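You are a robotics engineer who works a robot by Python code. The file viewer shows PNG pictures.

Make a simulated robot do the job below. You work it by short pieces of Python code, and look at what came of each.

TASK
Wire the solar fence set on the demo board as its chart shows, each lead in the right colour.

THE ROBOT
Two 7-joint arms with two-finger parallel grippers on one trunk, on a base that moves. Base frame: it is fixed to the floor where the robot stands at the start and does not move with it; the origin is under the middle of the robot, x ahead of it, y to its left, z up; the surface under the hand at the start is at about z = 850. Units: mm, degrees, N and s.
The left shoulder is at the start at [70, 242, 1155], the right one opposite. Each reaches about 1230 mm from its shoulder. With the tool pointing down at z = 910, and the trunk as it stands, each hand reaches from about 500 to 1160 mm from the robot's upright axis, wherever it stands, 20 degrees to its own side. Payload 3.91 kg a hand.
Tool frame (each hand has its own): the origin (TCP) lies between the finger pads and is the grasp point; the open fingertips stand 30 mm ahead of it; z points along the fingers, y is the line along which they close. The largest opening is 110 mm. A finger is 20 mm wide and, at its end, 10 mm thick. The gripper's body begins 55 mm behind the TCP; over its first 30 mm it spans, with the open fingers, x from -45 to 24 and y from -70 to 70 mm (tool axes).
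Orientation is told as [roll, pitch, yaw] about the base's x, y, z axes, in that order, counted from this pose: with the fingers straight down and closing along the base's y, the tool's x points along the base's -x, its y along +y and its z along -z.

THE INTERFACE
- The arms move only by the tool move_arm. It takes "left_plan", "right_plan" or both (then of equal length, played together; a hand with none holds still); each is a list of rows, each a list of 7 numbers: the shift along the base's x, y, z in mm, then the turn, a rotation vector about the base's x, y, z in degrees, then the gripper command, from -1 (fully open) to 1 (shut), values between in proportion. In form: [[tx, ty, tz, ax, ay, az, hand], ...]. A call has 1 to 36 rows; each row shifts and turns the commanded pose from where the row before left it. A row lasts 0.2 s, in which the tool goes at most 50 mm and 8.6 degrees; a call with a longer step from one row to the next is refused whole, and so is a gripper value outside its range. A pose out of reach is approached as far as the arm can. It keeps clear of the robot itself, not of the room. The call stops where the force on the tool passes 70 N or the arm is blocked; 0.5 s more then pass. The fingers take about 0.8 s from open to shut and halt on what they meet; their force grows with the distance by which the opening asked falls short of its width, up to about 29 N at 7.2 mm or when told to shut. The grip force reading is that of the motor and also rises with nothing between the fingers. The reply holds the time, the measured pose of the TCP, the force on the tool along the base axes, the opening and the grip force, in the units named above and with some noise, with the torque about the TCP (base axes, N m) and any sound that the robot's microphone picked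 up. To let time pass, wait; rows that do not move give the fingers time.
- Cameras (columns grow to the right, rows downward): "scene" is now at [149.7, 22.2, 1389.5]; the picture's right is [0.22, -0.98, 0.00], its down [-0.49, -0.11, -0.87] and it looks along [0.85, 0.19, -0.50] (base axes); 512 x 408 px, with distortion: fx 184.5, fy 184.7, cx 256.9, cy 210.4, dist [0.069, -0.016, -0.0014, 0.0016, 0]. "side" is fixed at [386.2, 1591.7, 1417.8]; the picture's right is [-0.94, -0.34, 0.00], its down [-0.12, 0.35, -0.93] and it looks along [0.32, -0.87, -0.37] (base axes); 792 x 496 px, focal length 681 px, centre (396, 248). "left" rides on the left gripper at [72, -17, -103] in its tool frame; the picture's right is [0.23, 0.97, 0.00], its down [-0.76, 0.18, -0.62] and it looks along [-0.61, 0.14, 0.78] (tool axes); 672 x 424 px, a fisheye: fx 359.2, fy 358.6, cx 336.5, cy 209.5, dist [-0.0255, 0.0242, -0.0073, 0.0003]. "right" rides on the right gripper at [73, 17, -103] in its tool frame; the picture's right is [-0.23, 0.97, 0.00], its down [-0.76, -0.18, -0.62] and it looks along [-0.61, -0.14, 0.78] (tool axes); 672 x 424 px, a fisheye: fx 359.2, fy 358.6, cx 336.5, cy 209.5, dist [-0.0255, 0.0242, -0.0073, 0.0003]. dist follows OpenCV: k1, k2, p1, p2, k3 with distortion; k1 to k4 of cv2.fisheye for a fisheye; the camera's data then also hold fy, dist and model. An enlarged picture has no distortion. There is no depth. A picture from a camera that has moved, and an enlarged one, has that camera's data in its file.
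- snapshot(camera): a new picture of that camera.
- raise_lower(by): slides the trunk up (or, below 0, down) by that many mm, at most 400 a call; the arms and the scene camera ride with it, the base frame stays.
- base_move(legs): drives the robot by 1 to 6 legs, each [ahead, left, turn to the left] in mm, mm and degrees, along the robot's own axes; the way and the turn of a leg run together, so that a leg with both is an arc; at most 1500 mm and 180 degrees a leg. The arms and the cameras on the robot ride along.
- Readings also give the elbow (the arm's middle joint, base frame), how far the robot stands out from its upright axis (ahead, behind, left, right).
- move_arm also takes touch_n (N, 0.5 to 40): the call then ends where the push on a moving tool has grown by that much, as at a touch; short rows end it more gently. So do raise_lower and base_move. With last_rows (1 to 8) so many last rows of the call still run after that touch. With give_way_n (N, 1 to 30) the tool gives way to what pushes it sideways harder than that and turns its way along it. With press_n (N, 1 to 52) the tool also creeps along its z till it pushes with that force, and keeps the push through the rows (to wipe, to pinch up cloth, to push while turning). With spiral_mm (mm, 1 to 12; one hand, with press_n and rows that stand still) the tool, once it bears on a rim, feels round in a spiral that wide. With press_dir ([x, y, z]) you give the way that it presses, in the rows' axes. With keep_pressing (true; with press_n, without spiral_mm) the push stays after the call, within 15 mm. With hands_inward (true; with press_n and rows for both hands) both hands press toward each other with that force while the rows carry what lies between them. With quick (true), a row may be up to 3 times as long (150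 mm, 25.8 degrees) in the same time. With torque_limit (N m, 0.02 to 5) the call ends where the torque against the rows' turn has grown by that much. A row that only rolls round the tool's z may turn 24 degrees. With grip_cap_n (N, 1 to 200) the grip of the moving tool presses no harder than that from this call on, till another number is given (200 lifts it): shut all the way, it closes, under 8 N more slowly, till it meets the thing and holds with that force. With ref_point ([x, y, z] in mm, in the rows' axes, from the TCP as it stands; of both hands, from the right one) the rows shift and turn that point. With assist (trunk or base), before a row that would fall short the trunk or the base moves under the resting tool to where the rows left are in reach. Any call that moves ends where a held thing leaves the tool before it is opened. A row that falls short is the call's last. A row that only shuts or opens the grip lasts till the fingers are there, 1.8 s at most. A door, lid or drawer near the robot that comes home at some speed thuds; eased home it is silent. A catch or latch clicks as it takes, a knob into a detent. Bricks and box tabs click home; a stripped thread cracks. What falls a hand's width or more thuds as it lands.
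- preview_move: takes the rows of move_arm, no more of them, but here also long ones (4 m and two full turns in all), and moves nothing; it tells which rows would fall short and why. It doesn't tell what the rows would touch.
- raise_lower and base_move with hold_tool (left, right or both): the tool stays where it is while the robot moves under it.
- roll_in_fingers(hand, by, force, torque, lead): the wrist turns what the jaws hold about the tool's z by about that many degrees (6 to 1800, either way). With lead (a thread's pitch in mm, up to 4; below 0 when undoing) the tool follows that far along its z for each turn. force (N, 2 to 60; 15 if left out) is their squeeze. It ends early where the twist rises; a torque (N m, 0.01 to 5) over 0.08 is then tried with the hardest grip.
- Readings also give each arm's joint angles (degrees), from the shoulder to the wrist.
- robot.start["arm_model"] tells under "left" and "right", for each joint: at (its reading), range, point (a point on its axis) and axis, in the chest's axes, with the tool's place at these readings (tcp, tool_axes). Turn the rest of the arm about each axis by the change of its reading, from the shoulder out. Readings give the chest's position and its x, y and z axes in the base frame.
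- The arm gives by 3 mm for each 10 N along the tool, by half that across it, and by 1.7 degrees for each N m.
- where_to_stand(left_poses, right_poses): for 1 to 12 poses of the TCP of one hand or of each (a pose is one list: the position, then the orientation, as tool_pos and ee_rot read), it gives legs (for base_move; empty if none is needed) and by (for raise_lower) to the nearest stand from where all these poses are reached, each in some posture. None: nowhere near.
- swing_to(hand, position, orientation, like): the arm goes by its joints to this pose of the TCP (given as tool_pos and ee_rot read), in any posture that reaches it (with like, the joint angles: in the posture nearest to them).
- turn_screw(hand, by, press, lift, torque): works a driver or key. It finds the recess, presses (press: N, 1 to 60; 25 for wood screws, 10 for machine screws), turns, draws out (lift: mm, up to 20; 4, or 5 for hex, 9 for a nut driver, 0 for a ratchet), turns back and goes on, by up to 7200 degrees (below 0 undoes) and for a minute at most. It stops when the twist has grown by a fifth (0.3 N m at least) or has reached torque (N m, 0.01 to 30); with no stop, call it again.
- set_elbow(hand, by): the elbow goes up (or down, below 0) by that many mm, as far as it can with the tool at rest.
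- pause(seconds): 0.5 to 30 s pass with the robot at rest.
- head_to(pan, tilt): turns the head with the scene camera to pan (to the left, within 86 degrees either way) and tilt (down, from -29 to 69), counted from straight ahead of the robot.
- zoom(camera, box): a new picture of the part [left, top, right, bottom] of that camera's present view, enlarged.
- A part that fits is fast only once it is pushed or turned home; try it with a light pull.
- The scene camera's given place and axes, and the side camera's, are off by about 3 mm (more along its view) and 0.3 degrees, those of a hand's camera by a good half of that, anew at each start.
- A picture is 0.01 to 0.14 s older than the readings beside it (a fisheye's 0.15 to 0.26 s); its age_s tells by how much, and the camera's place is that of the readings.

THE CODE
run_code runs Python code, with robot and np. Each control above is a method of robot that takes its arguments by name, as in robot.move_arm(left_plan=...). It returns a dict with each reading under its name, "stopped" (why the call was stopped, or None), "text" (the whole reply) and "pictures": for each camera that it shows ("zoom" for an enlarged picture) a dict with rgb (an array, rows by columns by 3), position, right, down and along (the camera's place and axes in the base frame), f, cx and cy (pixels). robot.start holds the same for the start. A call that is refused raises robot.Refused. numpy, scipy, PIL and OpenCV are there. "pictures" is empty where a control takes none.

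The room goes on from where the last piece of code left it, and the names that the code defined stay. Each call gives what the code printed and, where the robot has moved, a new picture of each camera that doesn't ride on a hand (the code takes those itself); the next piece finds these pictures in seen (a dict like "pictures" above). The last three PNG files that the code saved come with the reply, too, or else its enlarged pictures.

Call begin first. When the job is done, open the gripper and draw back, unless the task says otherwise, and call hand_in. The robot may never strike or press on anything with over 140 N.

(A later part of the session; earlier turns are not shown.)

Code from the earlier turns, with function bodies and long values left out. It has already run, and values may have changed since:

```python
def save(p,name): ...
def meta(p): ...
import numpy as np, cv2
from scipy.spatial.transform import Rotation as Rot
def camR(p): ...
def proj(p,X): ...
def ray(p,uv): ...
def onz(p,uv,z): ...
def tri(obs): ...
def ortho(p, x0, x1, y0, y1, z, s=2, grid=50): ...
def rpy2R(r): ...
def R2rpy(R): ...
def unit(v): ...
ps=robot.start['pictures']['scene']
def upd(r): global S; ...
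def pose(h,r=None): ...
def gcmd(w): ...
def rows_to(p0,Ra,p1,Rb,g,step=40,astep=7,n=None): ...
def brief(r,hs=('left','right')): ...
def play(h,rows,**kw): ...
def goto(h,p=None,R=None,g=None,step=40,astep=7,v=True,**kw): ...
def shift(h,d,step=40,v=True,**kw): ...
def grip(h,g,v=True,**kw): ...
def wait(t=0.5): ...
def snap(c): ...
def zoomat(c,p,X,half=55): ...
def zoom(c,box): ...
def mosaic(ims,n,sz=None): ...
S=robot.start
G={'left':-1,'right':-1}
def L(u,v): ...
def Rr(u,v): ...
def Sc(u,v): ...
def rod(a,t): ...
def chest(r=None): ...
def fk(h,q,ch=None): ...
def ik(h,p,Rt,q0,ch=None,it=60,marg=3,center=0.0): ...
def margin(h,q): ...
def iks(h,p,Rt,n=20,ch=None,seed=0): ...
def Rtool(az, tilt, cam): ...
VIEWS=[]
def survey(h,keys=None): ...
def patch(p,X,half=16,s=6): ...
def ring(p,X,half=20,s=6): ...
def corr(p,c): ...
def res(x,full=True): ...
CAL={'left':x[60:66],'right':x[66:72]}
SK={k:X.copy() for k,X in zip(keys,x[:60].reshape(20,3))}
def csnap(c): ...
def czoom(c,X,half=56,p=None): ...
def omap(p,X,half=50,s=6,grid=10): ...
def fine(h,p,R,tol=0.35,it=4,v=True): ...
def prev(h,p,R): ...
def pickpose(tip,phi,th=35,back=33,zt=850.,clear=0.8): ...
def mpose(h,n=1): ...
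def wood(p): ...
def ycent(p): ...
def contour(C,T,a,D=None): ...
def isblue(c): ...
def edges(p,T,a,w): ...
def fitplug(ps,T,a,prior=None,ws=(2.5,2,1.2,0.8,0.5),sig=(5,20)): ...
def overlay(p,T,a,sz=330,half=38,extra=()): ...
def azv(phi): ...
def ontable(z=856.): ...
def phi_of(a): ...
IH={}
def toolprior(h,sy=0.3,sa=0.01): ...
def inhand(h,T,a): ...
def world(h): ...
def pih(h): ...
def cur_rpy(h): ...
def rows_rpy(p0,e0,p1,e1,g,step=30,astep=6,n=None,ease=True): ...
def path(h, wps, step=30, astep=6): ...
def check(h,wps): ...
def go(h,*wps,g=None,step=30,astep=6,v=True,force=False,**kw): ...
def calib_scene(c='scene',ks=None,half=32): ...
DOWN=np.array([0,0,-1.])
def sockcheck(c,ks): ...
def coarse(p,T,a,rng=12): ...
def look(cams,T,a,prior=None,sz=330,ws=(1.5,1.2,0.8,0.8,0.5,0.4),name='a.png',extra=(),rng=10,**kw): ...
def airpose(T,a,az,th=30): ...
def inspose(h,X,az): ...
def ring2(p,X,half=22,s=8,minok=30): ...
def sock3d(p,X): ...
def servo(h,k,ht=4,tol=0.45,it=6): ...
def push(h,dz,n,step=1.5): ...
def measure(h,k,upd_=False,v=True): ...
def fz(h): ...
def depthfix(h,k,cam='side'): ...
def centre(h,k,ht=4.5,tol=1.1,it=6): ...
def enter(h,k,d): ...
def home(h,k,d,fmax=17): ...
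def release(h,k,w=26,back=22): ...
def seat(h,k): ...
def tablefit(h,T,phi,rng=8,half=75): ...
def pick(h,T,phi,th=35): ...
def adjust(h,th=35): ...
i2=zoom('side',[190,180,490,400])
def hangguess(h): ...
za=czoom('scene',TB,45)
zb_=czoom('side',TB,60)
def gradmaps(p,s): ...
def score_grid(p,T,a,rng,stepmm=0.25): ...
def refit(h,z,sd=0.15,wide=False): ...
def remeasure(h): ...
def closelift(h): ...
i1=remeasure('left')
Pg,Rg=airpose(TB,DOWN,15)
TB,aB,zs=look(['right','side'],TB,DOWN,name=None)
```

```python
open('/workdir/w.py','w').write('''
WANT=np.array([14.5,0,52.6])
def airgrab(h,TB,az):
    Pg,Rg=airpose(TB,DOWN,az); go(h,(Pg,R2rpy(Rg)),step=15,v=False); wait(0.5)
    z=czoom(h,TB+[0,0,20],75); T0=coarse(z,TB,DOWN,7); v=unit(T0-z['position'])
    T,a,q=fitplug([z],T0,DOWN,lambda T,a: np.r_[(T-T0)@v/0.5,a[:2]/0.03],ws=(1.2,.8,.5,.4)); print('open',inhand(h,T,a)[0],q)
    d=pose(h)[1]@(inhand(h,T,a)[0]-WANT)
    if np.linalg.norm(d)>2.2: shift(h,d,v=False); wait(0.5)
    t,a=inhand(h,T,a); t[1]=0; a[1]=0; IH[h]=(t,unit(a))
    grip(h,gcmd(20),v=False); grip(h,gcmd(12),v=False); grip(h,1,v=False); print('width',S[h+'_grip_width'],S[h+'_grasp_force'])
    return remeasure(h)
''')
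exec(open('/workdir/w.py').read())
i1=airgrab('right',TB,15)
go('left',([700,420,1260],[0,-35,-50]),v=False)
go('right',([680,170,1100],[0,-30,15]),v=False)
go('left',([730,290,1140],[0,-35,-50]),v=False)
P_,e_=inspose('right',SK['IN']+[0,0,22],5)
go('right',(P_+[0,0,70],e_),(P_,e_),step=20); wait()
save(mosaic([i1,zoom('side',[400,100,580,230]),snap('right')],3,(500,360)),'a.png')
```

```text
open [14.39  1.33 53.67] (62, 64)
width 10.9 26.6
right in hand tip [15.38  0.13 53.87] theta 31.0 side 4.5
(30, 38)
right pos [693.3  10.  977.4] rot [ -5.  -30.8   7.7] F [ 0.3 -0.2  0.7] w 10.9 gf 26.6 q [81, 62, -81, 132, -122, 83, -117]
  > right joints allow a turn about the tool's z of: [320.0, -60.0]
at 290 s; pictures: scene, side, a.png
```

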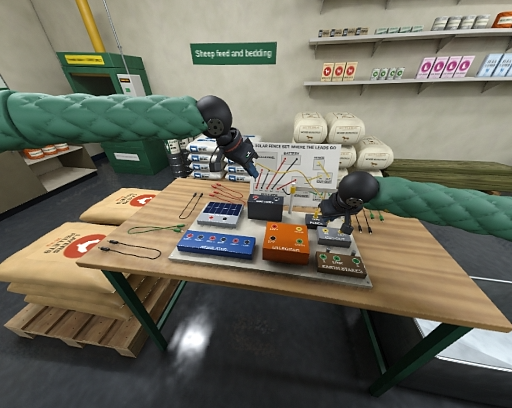

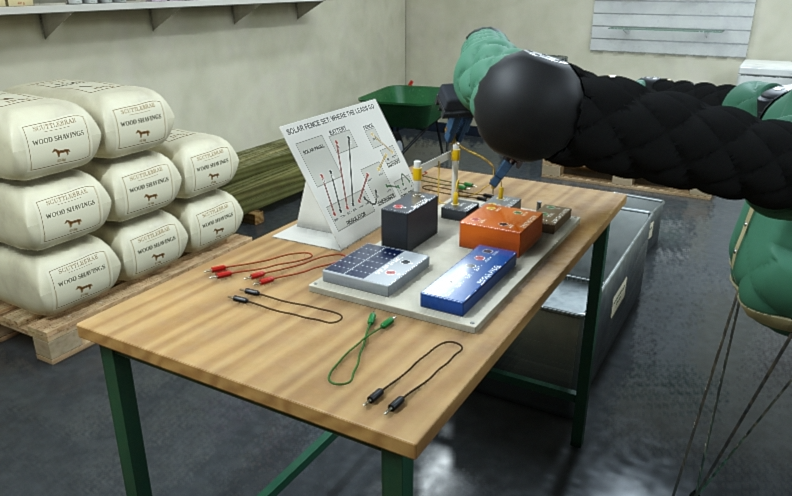

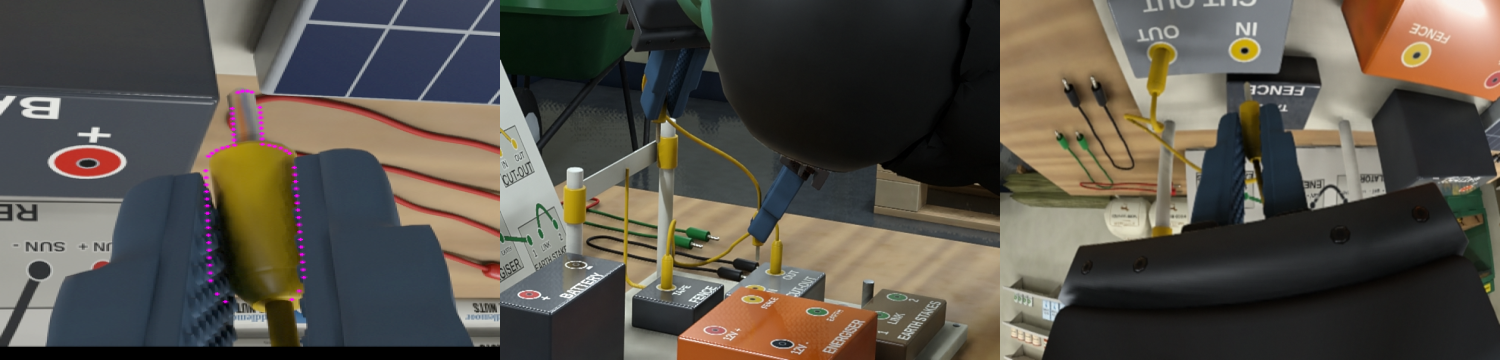

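```python
open('/workdir/o.py','w').write('''
def setocc(z,h):
    p,R=pose(h); z['_occ']=(p,R,S[h+'_grip_width']); return z
def visible(z,P):
    if '_occ' not in z: return np.ones(len(P),bool)
    p,R,w=z['_occ']; C=R.T@(z['position']-p); Q=(P-p)@R; d=C-Q; d/=np.linalg.norm(d,axis=1)[:,None]
    X=Q[:,None]+d[:,None]*np.arange(0,60,1.)[None,:,None]
    inside=(np.abs(X[...,0])<11)&(X[...,2]<31)&(X[...,2]>-50)&(np.abs(X[...,1])>w/2-0.2)&(np.abs(X[...,1])<w/2+13)
    return ~inside.any(1)
''')
exec(open('/workdir/o.py').read())
s=open('/workdir/f.py').read()
s=s.replace("    return uv+dn*(t[j]*sc)[:,None],dn,sc,ok,K","    return uv+dn*(t[j]*sc)[:,None],dn,sc,ok&visible(p,P),K")
s=s.replace("rb=6.0,","rb=6.06,")
s=s.replace("for q in proj(p,P)*k+M[:,2]: cv2.circle(im,(int(round(q[0]*16)),int(round(q[1]*16))),14,(255,0,255),-1,cv2.LINE_AA,4)","for q in (proj(p,P)*k+M[:,2])[visible(p,P)]: cv2.circle(im,(int(round(q[0]*16)),int(round(q[1]*16))),14,(255,0,255),-1,cv2.LINE_AA,4)")
open('/workdir/f.py','w').write(s); exec(s)
s=open('/workdir/u.py').read()
s=s.replace("for q,n,k in zip(uv,dn,K):","vis=visible(p,P)\n    for q,n,k in zip(uv[vis],dn[vis],K[vis]):")
i=s.index('def refit'); j=s.index('def remeasure')
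s=s[:i]+'''def refit(h,z,sd=0.15,wide=False):
    setocc(z,h); T,a=world(h); R=pose(h)[1]; a0=unit(a-R[:,1]*(a@R[:,1]))
    sc,T0=score_grid(z,T,a0,4 if wide else 2)
    v=unit(T0-z['position']); e=unit(np.cross(R[:,1],a0))
    pr=lambda T1,a1: np.r_[(T1-T0)@v/sd,np.degrees((a1-a0)@e)/1.0,np.degrees((a1-a0)@R[:,1])/2]
    return fitplug([z],T0,a0,pr,ws=(.7,.7,.5,.4,.4))
'''+s[j:]
open('/workdir/u.py','w').write(s); exec(s)
s=open('/workdir/i.py').read()
s=s.replace("Tc=coarse(zc,T1,a1,5);","setocc(zc,h); Tc=score_grid(zc,T1,a1,5)[1];")
open('/workdir/i.py','w').write(s); exec(s)
i1=remeasure('right')
P_,e_=inspose('right',SK['IN']+[0,0,18],5); go('right',(P_,e_))
ih,im=depthfix('right','IN'); print(ih); save(np.hstack([i1,im]),'a.png')
```

```text
right in hand tip [12.81  1.29 52.82] theta 31.3 side 0.2
(37, 42)
right pos [694.2   5.3 972.1] rot [ -0.5 -31.1   5.5] F [ 0.5  0.5 -0.6] w 10.9 gf 26.5 q [79, 64, -80, 131, -121, 79, -117]
  > right joints allow a turn about the tool's z of: [320.0, -60.0]
IN pin-sock [ 1.4  -0.99 17.18] refit [-0.94 -0.98 -1.48] (33, 34) ring 120 bias [-1.43  0.2   0.63]
depthfix miss [0.15 0.15] change [-2.32  0.1   1.76] [ 0.   -0.01 -1.  ] (58, 64) ring
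(array([15.51,  0.71, 50.86]), array([0.52, 0.  , 0.86]))
at 292 s; pictures: scene, side, a.png
```

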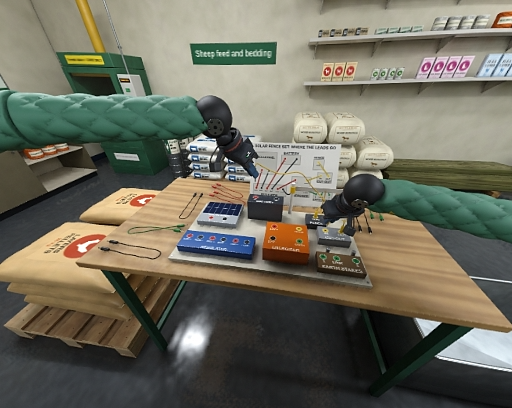

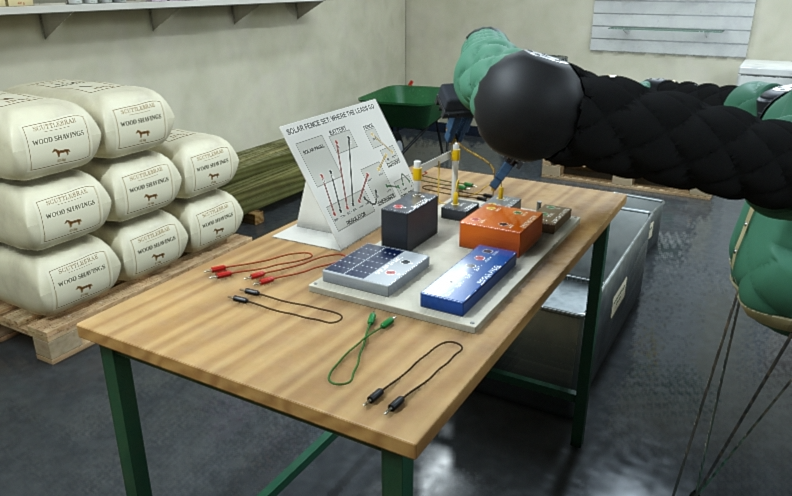

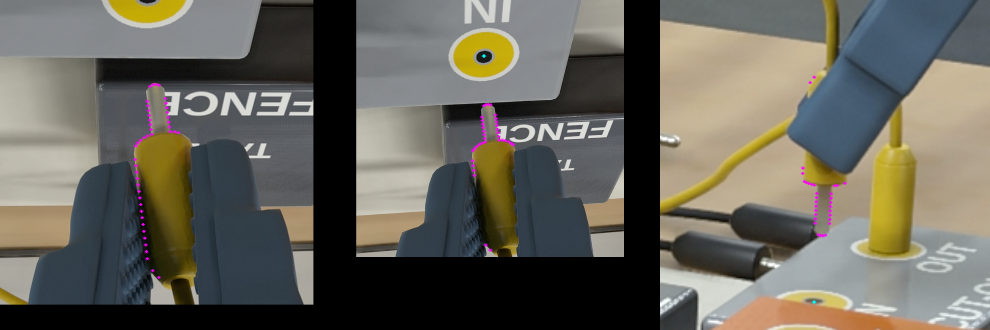

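```python
for v in VIEWS:
    h=v['h']; p_,R_=pose(h,v['r']); print(h,R_.T@(v['p']['position']-p_),(R_.T@v['p']['along'])*100)
IH['right']=ih
d,i1=centre('right','IN'); d,i2=enter('right','IN',d); save(mosaic([i1,i2],2),'a.png')
p_,R_=pose('right'); c=snap('right'); print(R_.T@(c['position']-p_),(R_.T@c['along'])*100)
```

```text
right [  72.17   15.76 -104.16] [-60.43 -14.06  78.42]
right [  70.39   15.98 -102.27] [-60.78 -14.2   78.14]
right [  74.64   15.87 -105.36] [-60.96 -14.12  78.  ]
right [  69.59   15.7  -104.93] [-60.64 -14.01  78.27]
right [  70.47   15.43 -103.16] [-60.68 -14.15  78.22]
right [  71.1    16.25 -102.93] [-60.59 -14.33  78.25]
left [  71.73  -16.46 -104.57] [-60.54  13.99  78.35]
left [  71.21  -16.75 -103.36] [-60.68  14.02  78.24]
left [  72.85  -15.55 -103.02] [-60.72  14.32  78.15]
left [  71.15  -18.02 -102.65] [-60.61  14.25  78.24]
left [  71.42  -15.32 -104.53] [-60.74  13.98  78.2 ]
IN pin-sock [-1.12 -1.14 19.07] refit [ 0.1  -0.11  0.12] (34, 34) ring 120 bias [-1.03  0.62  0.52]
IN pin-sock [-0.53 -0.08  3.33] refit [-0.59 -0.69 -0.84] (23, 25) ring 113 bias [-1.4  -0.01  0.01]
enter [-0.9, 0.4, -0.5] touch
IN pin-sock [-1.27  0.14 -6.02] refit [ 0.05 -1.85  0.18] (19, 23) ring 112 bias [-0.92 -0.38  0.76]
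[  70.14   14.67 -104.02] [-60.82 -13.94  78.14]
at 297 s; pictures: scene, side, a.png
```

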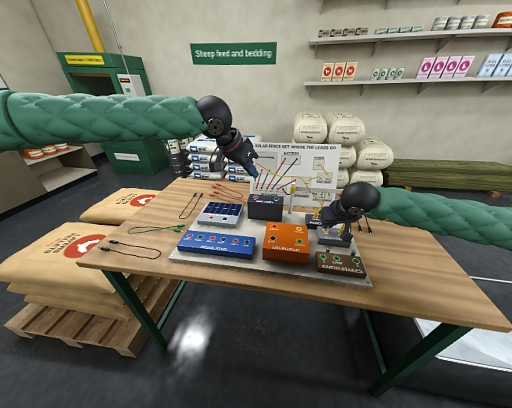

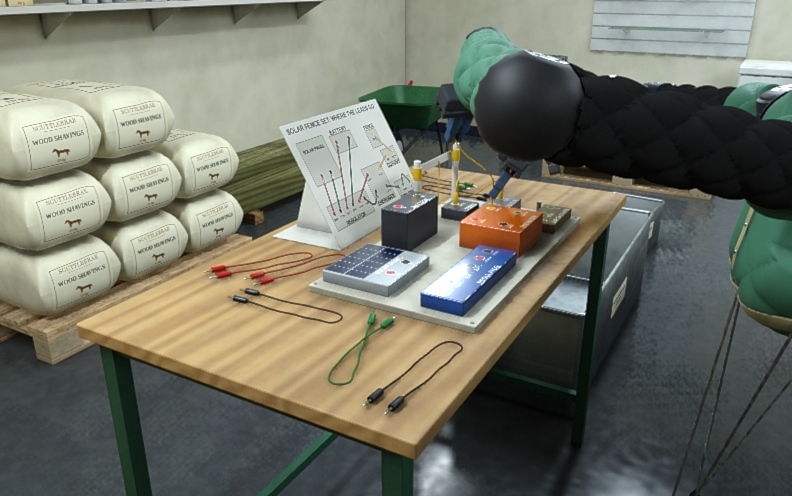

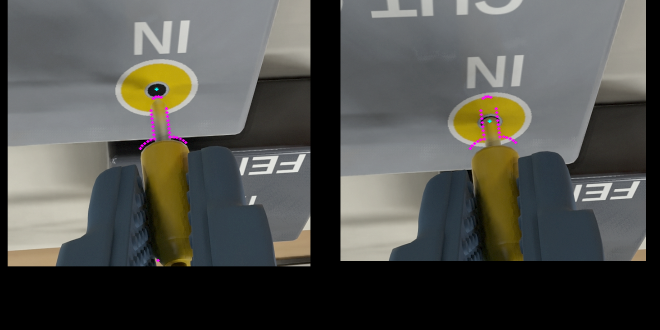

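```python
left,F=home('right','IN',d)
Ms=[]
for v in VIEWS:
    h=v['h']; p_,R_=pose(h,v['r']); M=camR(v['p'])@R_; m=R_.T@(v['p']['position']-p_)
    if h=='left': M=np.diag([-1,1,1])@M@np.diag([1,-1,1]); m=m*[1,-1,1]
    Ms.append((M,m))
Mr=Rot.from_matrix(np.array([a for a,b in Ms])).mean().as_matrix(); mr=np.mean([b for a,b in Ms],0); print(Mr,mr)
MNT={'right':(Mr,mr),'left':(np.diag([-1,1,1])@Mr@np.diag([1,-1,1]),mr*[1,-1,1])}
_pc={}
def rpose(h,r=None):
    r=r or S
    return np.array(r[h+'_tool_pos'],float), rpy2R(r[h+'_ee_rot'])
def pose(h,r=None):
    if r is not None: return rpose(h,r)
    if _pc.get(h,(None,))[0]!=S['time']:
        c=snap(h); M,m=MNT[h]; R=camR(c).T@M; _pc[h]=(S['time'],np.array(c['position'])-R@m,R)
    return _pc[h][1].copy(),_pc[h][2].copy()
def cur_rpy(h): return R2rpy(pose(h)[1])
for h in G: print(pose(h)[0],cur_rpy(h),rpose(h)[0],S[h+'_ee_rot'])
if left<1.5 and F[2]>14: save(release('right','IN'),'a.png')
```

```text
(11.0|-1 -0 2) (7.2|-2 -1 3) (5.4|-3 -0 3) (5.6|-2 -1 6) (3.2|-0 -1 8) (1.8|-0 -0 8) (-0.7|-1 -1 8) (-0.1|0 -0 10) (-0.2|1 -2 15) (-0.3|0 -2 20) 
[[-0.23  0.97 -0.  ]
 [-0.76 -0.18 -0.62]
 [-0.61 -0.14  0.78]] [  71.52   16.1  -103.72]
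[ 730.12  288.72 1138.8 ] [  0.2  -34.8  -49.83] [ 730.2  290.9 1138.3] [0.1, -34.8, -49.9]
[695.92   6.51 935.4 ] [ -0.65 -32.1    5.42] [693.9   8.2 936.5] [-0.5, -32.1, 5.5]
IN gap 0.05 (43, 48) ring 93
at 309 s; pictures: scene, side, a.png
```

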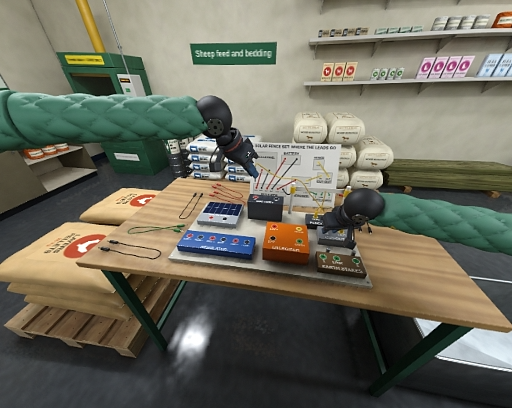

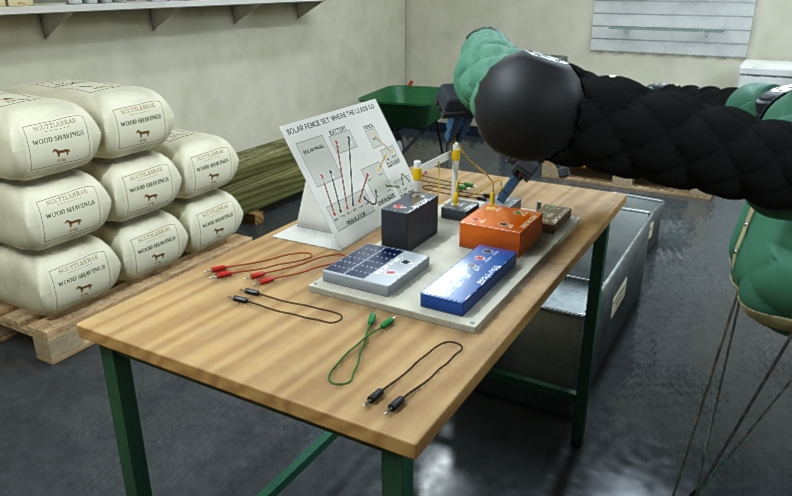

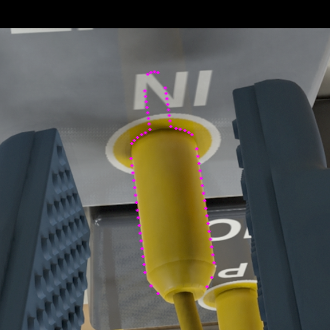

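```python
def retreat(h,up=70,back=35):
    zt=pose(h)[1][:,2]; a=unit([zt[0],zt[1],0]); shift(h,-a*back+[0,0,up],step=15,v=False)
retreat('right'); go('right',([600,-130,1130],[0,-25,15]),v=False)
i1=remeasure('left')
P_,e_=inspose('left',SK['FENCE']+[0,0,18],-15)
go('left',(P_+[40,40,80],e_),(P_+[0,0,30],None),(P_,None),step=20); wait()
ih,im=depthfix('left','FENCE'); print(ih); save(np.hstack([i1,im]),'a.png')
```

```text
left in hand tip [11.18  0.68 51.4 ] theta 35.2 side 0.5
(28, 29)
left pos [671.3 121.9 992.4] rot [ -0.6 -35.2 -14.9] F [-0.1 -0.7 -0.2] w 10.6 gf 28.0 q [104, 17, -104, 120, 60, -74, 95]
  > left joints allow a turn about the tool's z of: [280.0, -120.0]
FENCE pin-sock [ 1.26  1.75 17.01] refit [-0.03 -0.09 -0.07] (29, 29) ring 120 bias [ 0.4  -0.49  0.99]
depthfix miss [0. 0.] change [-0.9   0.16  0.72] [ 0.02  0.   -1.  ] (53, 54) ring
(array([11.56,  0.5 , 50.35]), array([0.56, 0.01, 0.83]))
at 319 s; pictures: scene, side, a.png
```

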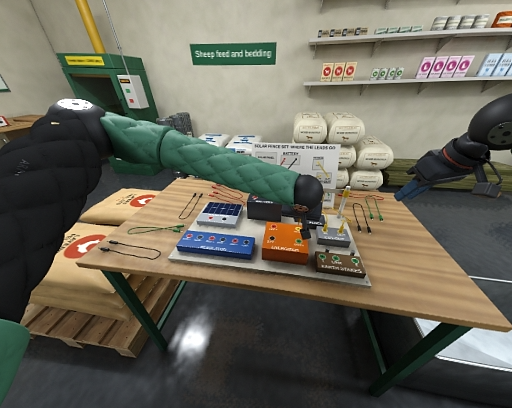

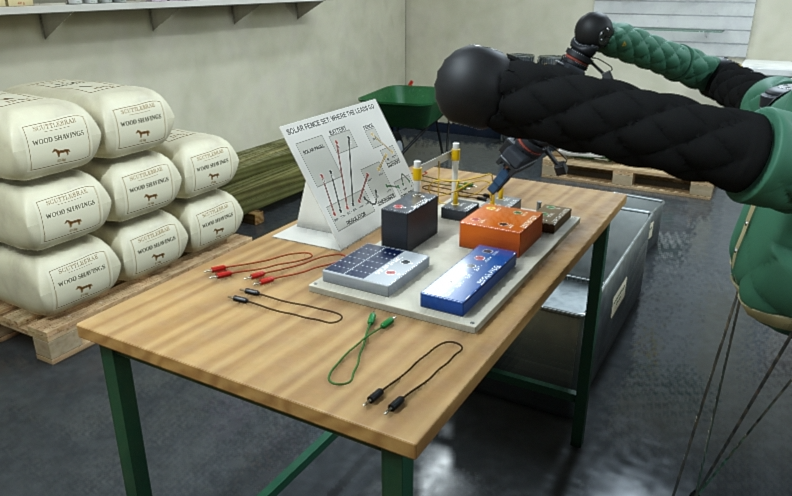

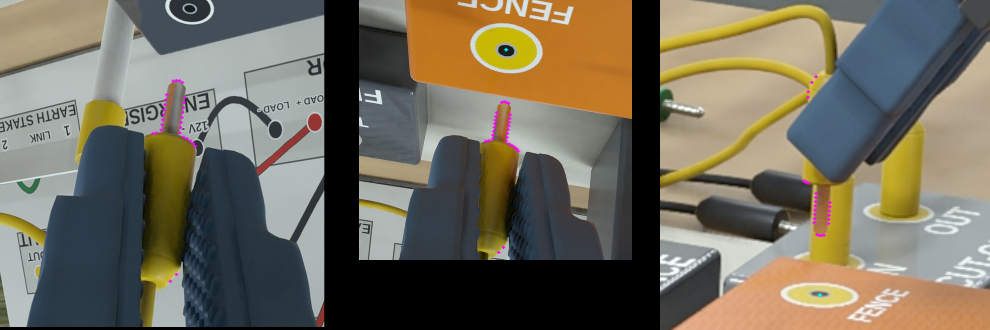

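```python
def insert(h,k):
    d,i1=centre(h,k); d,i2=enter(h,k,d); ims=[i1,i2]
    if d[2]>-1.2 or np.hypot(*d[:2])>2.5:
        print('NOT ENTERED'); save(mosaic(ims,3),'a.png'); return False
    left,F=home(h,k,d)
    if left<2 and F[2]>12:
        ims.append(release(h,k)); save(mosaic(ims,3),'a.png'); return True
    T,a=world(h); ims.append(overlay(czoom(h,T+[0,0,12],78),T,a)); save(mosaic(ims,3),'a.png'); print('NOT HOME'); return False
IH['left']=ih
insert('left','FENCE')
```

```text
FENCE pin-sock [ 0.36  1.9  17.71] refit [ 0.01 -0.01 -0.03] (29, 29) ring 120 bias [ 0.42 -0.48  0.98]
FENCE pin-sock [-0.02 -0.07  4.38] refit [ 0.02 -0.   -0.02] (29, 29) ring 113 bias [-0.08  0.62  0.3 ]
enter [-0.1, -0.3, 2.7] free
FENCE pin-sock [ 0.07  0.03 -5.1 ] refit [-0.   -0.05  0.01] (24, 25) ring 113 bias [-0.07 -0.11 -0.05]
(10.1|-1 -1 3) (7.7|1 -1 2) (7.3|0 -0 6) (5.9|1 -1 9) (4.2|1 0 8) (2.0|0 2 7) (1.6|1 3 12) (1.6|1 1 18) 
FENCE gap -0.07 (42, 46) ring 93
at 334 s; pictures: scene, side, a.png
```

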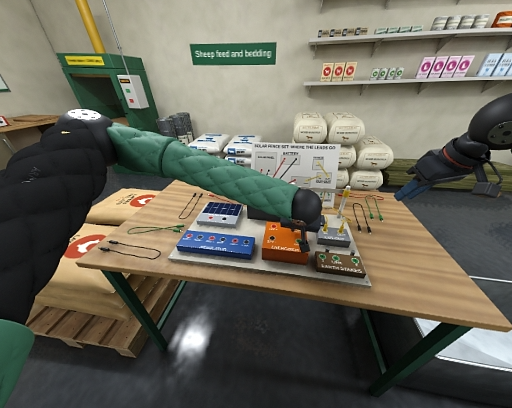

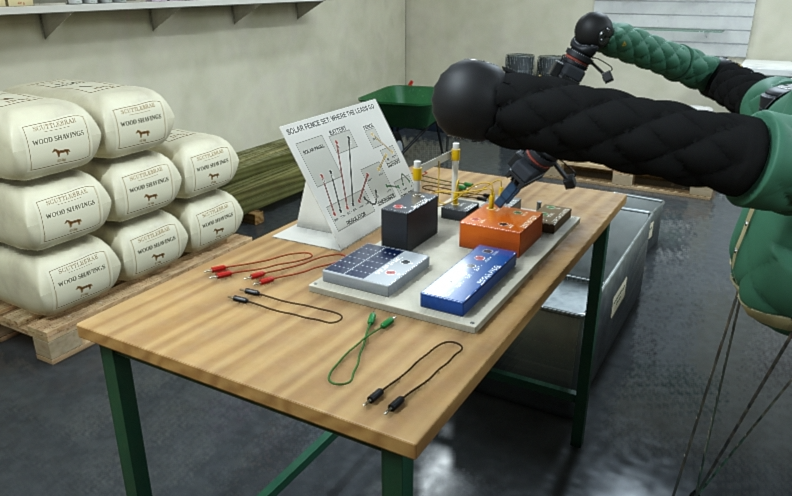

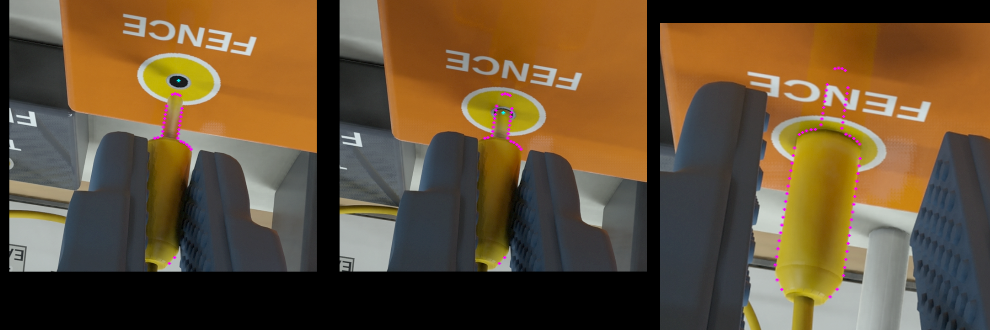

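```python
retreat('left'); go('left',([760,420,1180],[0,-10,-40]),v=False)
go('left',([1010,560,1160],[0,0,-50]),g=-1); wait()
pA=csnap('left'); save(pA,'a.png')
zA=corr(zoom('left',[140,0,540,252]),CAL['left'])
save(ortho(zA,900,1280,300,700,854,s=2),'b.png')
save(zoom('scene',[230,170,370,282]),'c.png')
```

```text
left pos [1010.1  560.5 1160.1] rot [  0.    0.  -49.8] F [ 0.5 -0.6 -0.5] w 109.7 gf 0.0 q [107, 32, -98, 62, 102, -97, -21]
  > left joints allow a turn about the tool's z of: [150.0, -200.0]
at 342 s; pictures: scene, side, a.png, b.png, c.png
```

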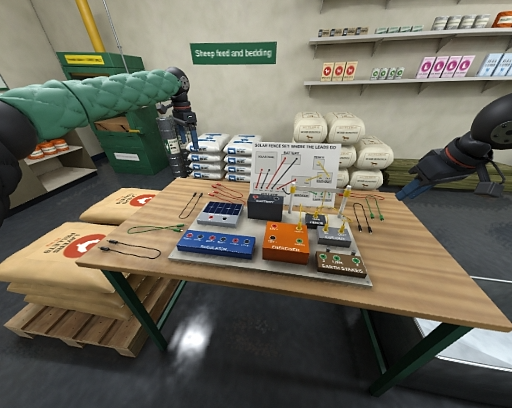

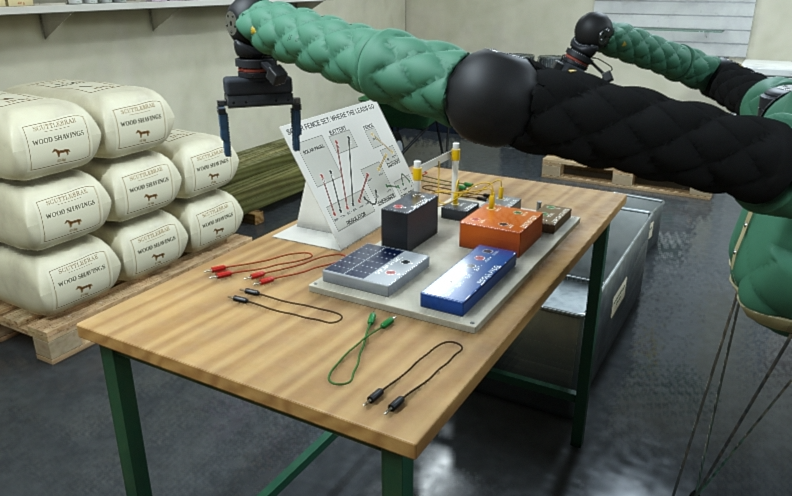

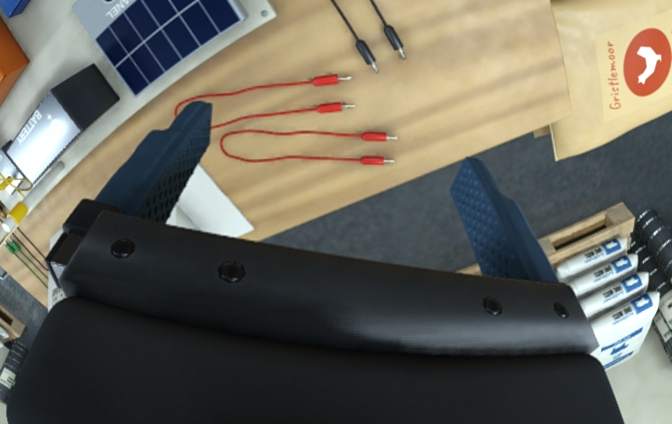

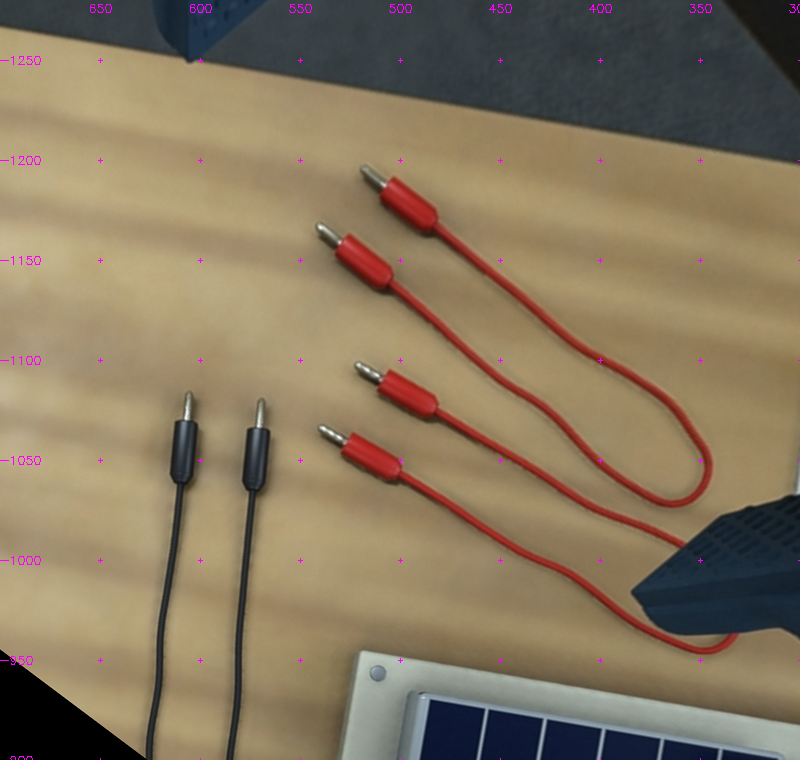

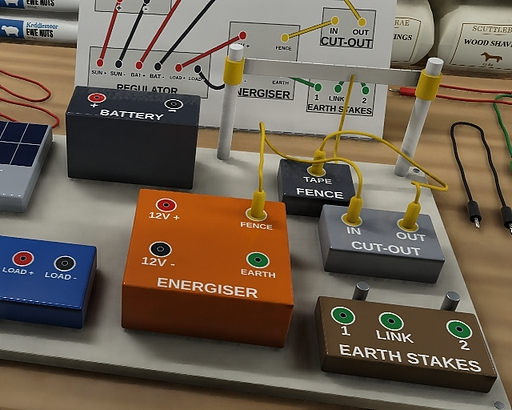

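```python
z0s=dict(position=ps['position'],right=ps['right'],down=ps['down'],along=ps['along'],f=895.5,cx=122.1,cy=290.2); z0s=corr(z0s,CAL['scene'])
sd=corr(robot.start['pictures']['side'],CAL['side'])
CTL,e1=tri([(z0s,(77,57)),(sd,(279,126))]); CTR,e2=tri([(z0s,(473,92)),(sd,(375,99))]); CBL=onz(sd,(341,250),851); CBR=CBL+CTR-CTL
PO1,e3=tri([(z0s,(195,245)),(sd,(417,161))]); PO2,e4=tri([(z0s,(444,289)),(sd,(456,143))])
print(CTL,CTR,CBL,CBR,PO1,PO2,e1,e2,e3,e4)
Fv=azv(-9.6); Lv=azv(80.4)
def B2W(f,l,z): return Fv*f+Lv*l+[0,0,z]
def boxpts(f0,f1,l0,l1,z): return np.array([B2W(f,l,z) for f in np.linspace(f0,f1,8) for l in np.linspace(l0,l1,12)])
OBST={'chart':np.array([CBL+(CBR-CBL)*u+(CTL-CBL)*v for u in np.linspace(0,1,30) for v in np.linspace(0,1,25)]),
'fence':np.array([PO1+(PO2-PO1)*u-[0,0,dz] for u in np.linspace(0,1,16) for dz in (0,30)]+[P_-[0,0,dz] for P_ in (PO1,PO2) for dz in range(0,160,15)]),
'battery':boxpts(768,838,293,443,960),'energ':boxpts(548,688,193,348,926),'reg':boxpts(545,618,388,652,896),'solar':boxpts(692,852,482,645,891)}
def armpts(h,q,ch=None):
    t,R,P,A=fk(h,q,ch); out=[]
    for u in np.linspace(0,1,12): out.append((P[3]+(P[5]-P[3])*u,62-20*u,'fore'))
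    out.append((P[5],58,'wrist')); out.append((P[3],75,'elbow'))
    for zt in (-100,-130): out.append((t+R@[0,0,zt],40,'neck'))
    for x in (-40,20):
        for y in np.linspace(-65,65,5):
            for zt in (-60,-85): out.append((t+R@[x,y,zt],7,'body'))
    out.append((t+R@[80,17 if h=='right' else -17,-112],22,'cam'))
    return out
def clearance(h,p,e,q=None,ch=None):
    q=np.array(S[h+'_joint angles']) if q is None else q
    p0,e0=fk(h,q,ch)[0],R2rpy(fk(h,q,ch)[1]); e=np.array(e,float); e[2]=e0[2]+(e[2]-e0[2]+180)%360-180
    for t in np.linspace(0,1,10)[1:]: q,er,a_=ik(h,p0+(np.asarray(p)-p0)*t,rpy2R(e0+(e-e0)*t),q,ch,marg=1)
    A=armpts(h,q,ch); res={k:min((round(np.linalg.norm(O-c,axis=1).min()-r),n) for c,r,n in A) for k,O in OBST.items()}
    print(h,q.round(),'miss',round(er,1),round(a_,1),{k:v for k,v in res.items() if v[0]<70}); return q
for T_,ph in (([1067,541],59.7),([1168,541],51),([1197,519],50)):
    P,R=pickpose(T_,ph); clearance('left',P,R2rpy(R)); print(check('left',[(P+[0,0,120],R2rpy(R)),(P,None)]))
im=seen['scene']['rgb'].copy(); sc_=corr(seen['scene'],CAL['scene']); zq=corr(zoom('scene',[170,130,380,290]),CAL['scene']); im=zq['rgb'].copy()
for O in OBST.values():
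    for u,v in proj(zq,O): cv2.circle(im,(int(u),int(v)),1,(255,0,255),-1)
save(im,'a.png')
```

```text
[1130.07  289.23 1116.15] [1071.04 -130.06 1116.55] [987.53 299.04 851.  ] [ 928.5  -120.25  851.39] [ 870.59  114.24 1021.25] [ 833.75  -97.43 1021.18] [2.9733451380262688, 2.9733451380260605] [0.6462508015857499, 0.646250801585885] [0.04067175140317074, 0.04067175140305168] [0.039130174747278326, 0.03913017474748978]
left [  98.   18. -127.   69.   59.  -84.  -60.] miss 0.0 0.0 {'chart': (50, 'wrist'), 'battery': (35, 'wrist'), 'solar': (-4, 'body')}
every row is in reach
left [  94.   13. -126.   52.   58.  -71.  -74.] miss 0.0 0.0 {'chart': (30, 'wrist')}
every row is in reach
left [  92.    8. -126.   42.   60.  -68.  -78.] miss 0.0 0.0 {'chart': (8, 'wrist')}
every row is in reach
at 342 s; pictures: scene, side, a.png
```

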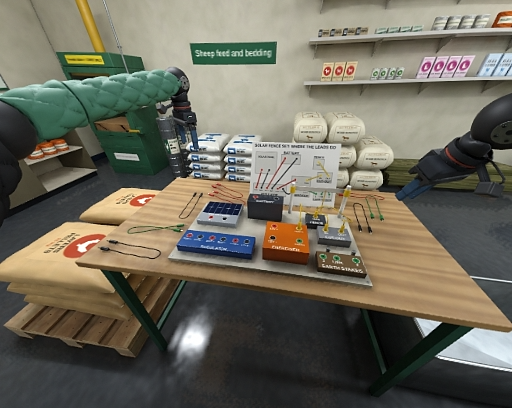

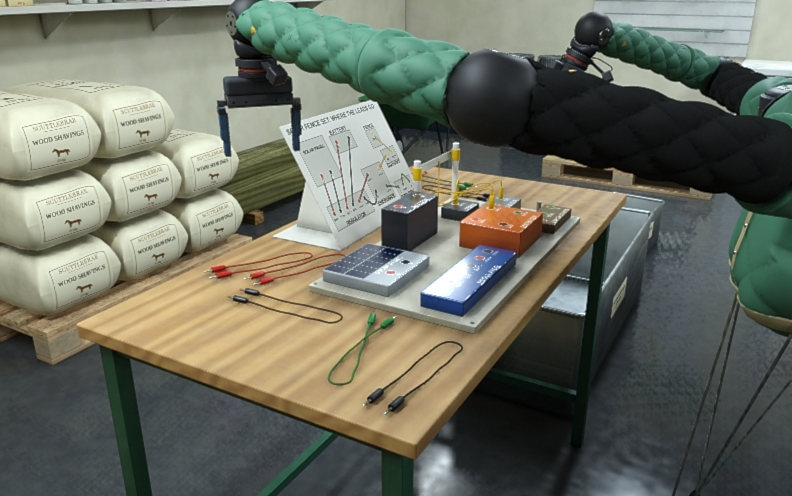

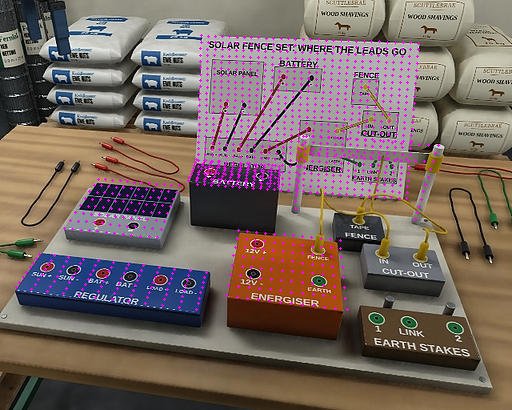

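```python
T_,ph,im=tablefit('left',[1098.5,522],59.7,half=56)
for th in (35,40,45):
    P,R=pickpose(T_,ph,th); clearance('left',P,R2rpy(R))
TH=40; P,R=pickpose(T_,ph,TH)
go('left',(P+[0,30,150],R2rpy(R)),g=gcmd(28))
go('left',(P+[0,0,45],None),step=15); print(S['left_elbow']); clearance('left',P,R2rpy(R))
save(mosaic([zoom('side',[190,130,450,330]),snap('left')],2),'a.png')
```

```text
table plug [1097.88  523.22  856.2 ] 59.9 (64, 64)
left [  97.   14. -127.   61.   60.  -82.  -63.] miss 0.0 0.0 {'chart': (18, 'wrist'), 'battery': (50, 'wrist'), 'solar': (25, 'body')}
left [  97.   15. -124.   61.   63.  -81.  -66.] miss 0.0 0.0 {'chart': (26, 'wrist'), 'battery': (64, 'wrist'), 'solar': (28, 'body')}
left [  96.   16. -121.   60.   66.  -80.  -68.] miss 0.0 0.0 {'chart': (36, 'wrist'), 'solar': (34, 'body')}
left pos [1073.3  509.3 1028.8] rot [  -0.2   50.2 -120.2] F [0.2 0.4 0.1] w 28.4 gf 0.0 q [106, 20, -121, 67, 65, -86, -72]
  > left joints allow a turn about the tool's z of: [100.0, -300.0]
left pos [1072.6  479.4  922.8] rot [  -0.1   50.  -120.1] F [0.2 0.3 0.2] w 28.4 gf 0.1 q [100, 17, -123, 65, 63, -84, -66]
  > left joints allow a turn about the tool's z of: [100.0, -290.0]
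[612.7, 636.7, 1226.8]
left [  96.   15. -123.   61.   62.  -81.  -66.] miss 0.0 0.0 {'chart': (27, 'wrist'), 'battery': (64, 'wrist'), 'solar': (28, 'body')}
at 348 s; pictures: scene, side, a.png
```

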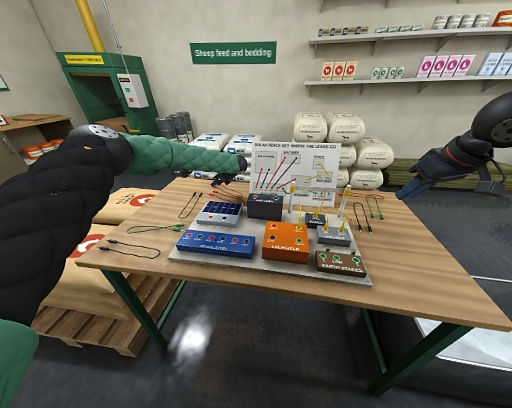

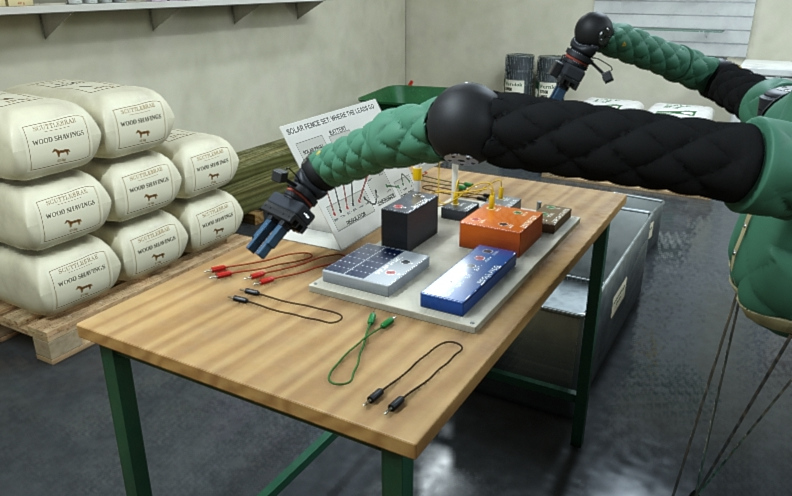

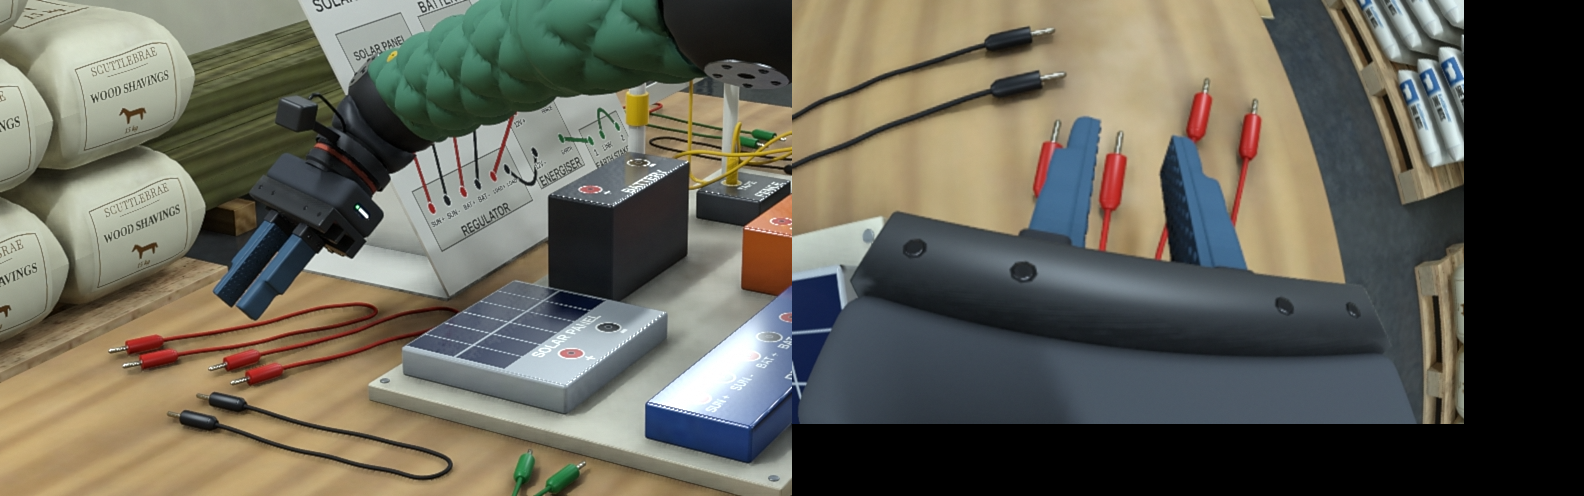

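```python
def pick(h,T,phi,th=35,back=33.5):
    P,R=pickpose(T,phi,th,back); e=R2rpy(R)
    go(h,(P+[0,0,10],e),step=10,v=False); wait()
    T,phi,i1=tablefit(h,T,phi,4); P,R=pickpose(T,phi,th,back); p0=pose(h)[0]
    if np.hypot(*(P-p0)[:2])>1.2: shift(h,[*(P-p0)[:2],0],v=False)
    r=play(h,[[0,0,-1.5,0,0,0,G[h]]]*10,touch_n=3); wait(); print('down at',pose(h)[0],'planned',P,S[h+'_wrist_force'],bool(r['stopped']))
    T,phi,i1=tablefit(h,T,phi,3); IH[h]=inhand(h,T,azv(phi)); pih(h)
    P,R=pickpose(T,phi,th,back); d=(P-pose(h)[0])@azv(phi)
    if abs(d)>1.5:
        shift(h,[0,0,2],v=False); shift(h,azv(phi)*d,v=False); play(h,[[0,0,-1,0,0,0,G[h]]]*5,touch_n=3); wait()
        T,phi,i1=tablefit(h,T,phi,3); IH[h]=inhand(h,T,azv(phi)); pih(h)
    return i1, abs(pose(h)[0][2]-P[2])<2
i1,ok=pick('left',T_,ph,TH,34); ims=[i1]
if ok:
    ims.append(closelift('left'))
    go('left',([1030,540,1080],[0,35,-110]),([950,560,1240],[0,0,-90]),v=False); wait()
    ims.append(cv2.resize(zoom('side',[170,100,450,380])['rgb'],(330,330)))
save(mosaic(ims,3),'a.png')
```

```text
table plug [1098.14  523.35  856.19] 60.0 (66, 66)
down at [1072.76  479.48  878.12] planned [1072.88  479.56  877.74] [0.2, -0.6, -0.1] True
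table plug [1097.12  522.98  856.2 ] 60.0 (65, 66)
left in hand tip [15.16 -0.82 52.3 ] theta 39.9 side -0.2
width 10.4 27.4
left in hand tip [16.31  1.19 52.63] theta 40.1 side 1.2
(31, 31)
at 362 s; pictures: scene, side, a.png
```

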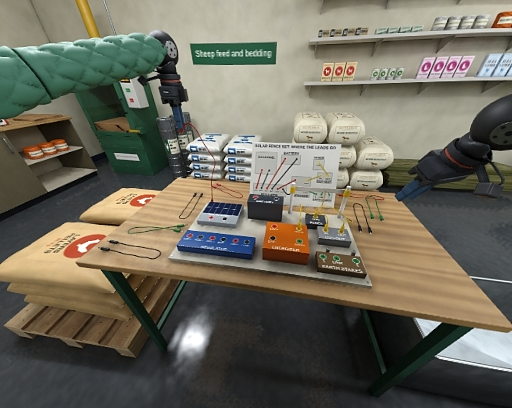

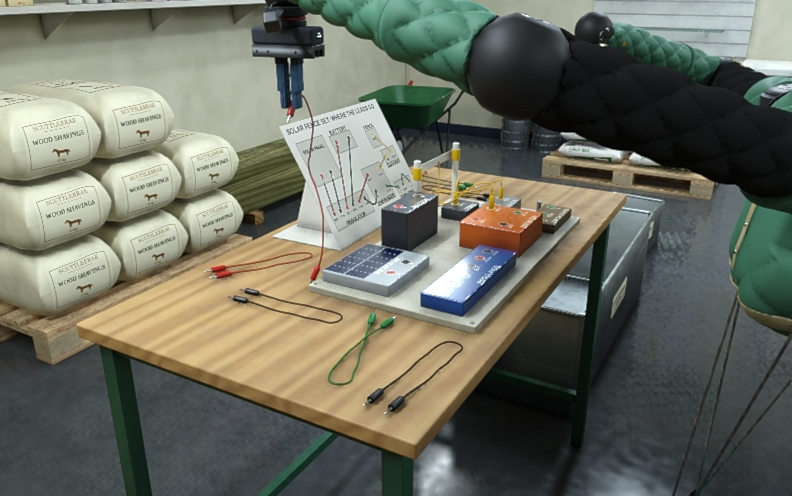

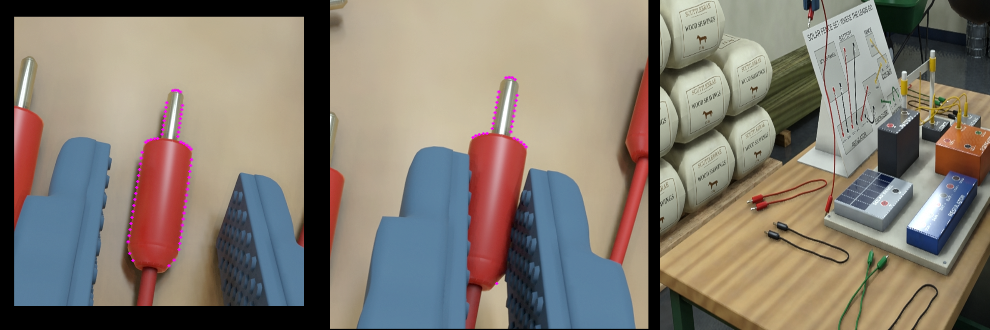

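```python
def hangguess(h):
    T,a=world(h); zt=pose(h)[1][:,2]; return T+unit([zt[0],zt[1],0])*26+[0,0,-352]
def findhang(h,cams=('scene','side')):
    TB=hangguess(h); T,a,zs=look(list(cams),TB,DOWN,name=None,rng=28); print('guess off',T-TB)
    return T,[overlay(z,T,a) for z in zs]
go('left',([930,560,1400],[0,-30,-70]),([700,480,1450],[0,-40,-35]),v=False); wait(4)
TB,ims=findhang('left'); save(mosaic(ims,2),'a.png')
```

```text
tri miss [0.11 0.11]
fit [ 729.63  438.17 1047.97] [-0.05  0.02 -1.  ] (114, 130)
guess off [-10.52 -12.86   0.8 ]
at 370 s; pictures: scene, side, a.png
```

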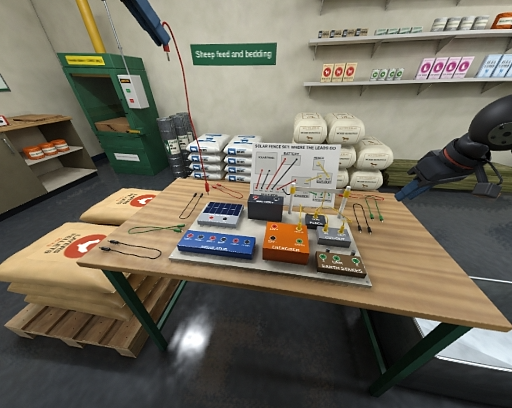

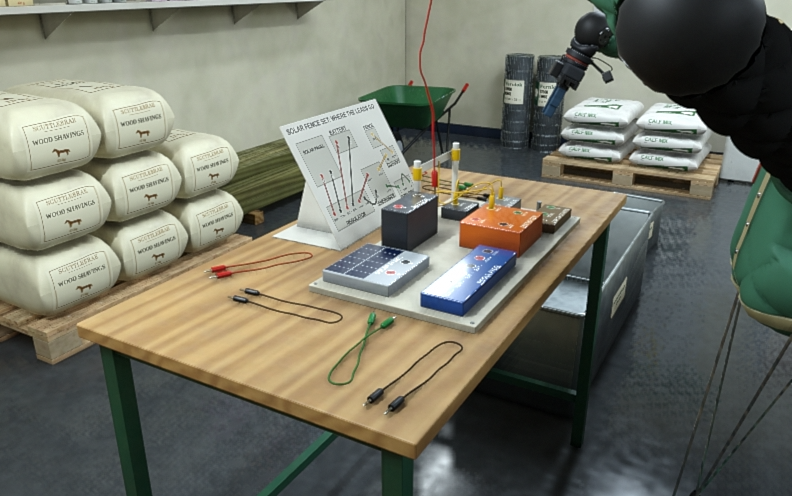

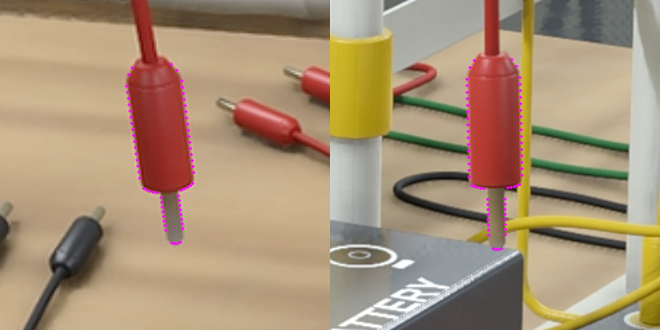

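```python
def take(h,TB,az,cams=('side',)):
    Pg,Rg=airpose(TB,DOWN,az)
    go(h,(Pg-azv(az)*90+[0,0,25],R2rpy(Rg)),(Pg-azv(az)*45,None),g=gcmd(44),v=False); wait(1)
    TB,aB,zs=look([h,*cams],TB,DOWN,name=None,rng=12); ims=[overlay(z,TB,aB) for z in zs]
    return TB,ims
TB,ims=take('right',TB,25)
ims.append(airgrab('right',TB,25)); save(mosaic(ims,3),'a.png')
P_,e_=inspose('right',SK['SOL+']+[0,0,18],15); clearance('right',P_-[0,0,34],e_)
```

```text
tri miss [0.64 0.64]
fit [ 734.75  440.8  1047.41] [-0.04  0.02 -1.  ] (110, 117)
open [15.5   0.24 53.28] (62, 64)
width 10.7 27.9
right in hand tip [15.56 -0.17 53.31] theta 31.1 side 0.4
(28, 31)
right [  83.   13.  -88.   99. -127.   82. -108.] miss 0.0 0.0 {'reg': (66, 'cam')}
at 383 s; pictures: scene, side, a.png
```

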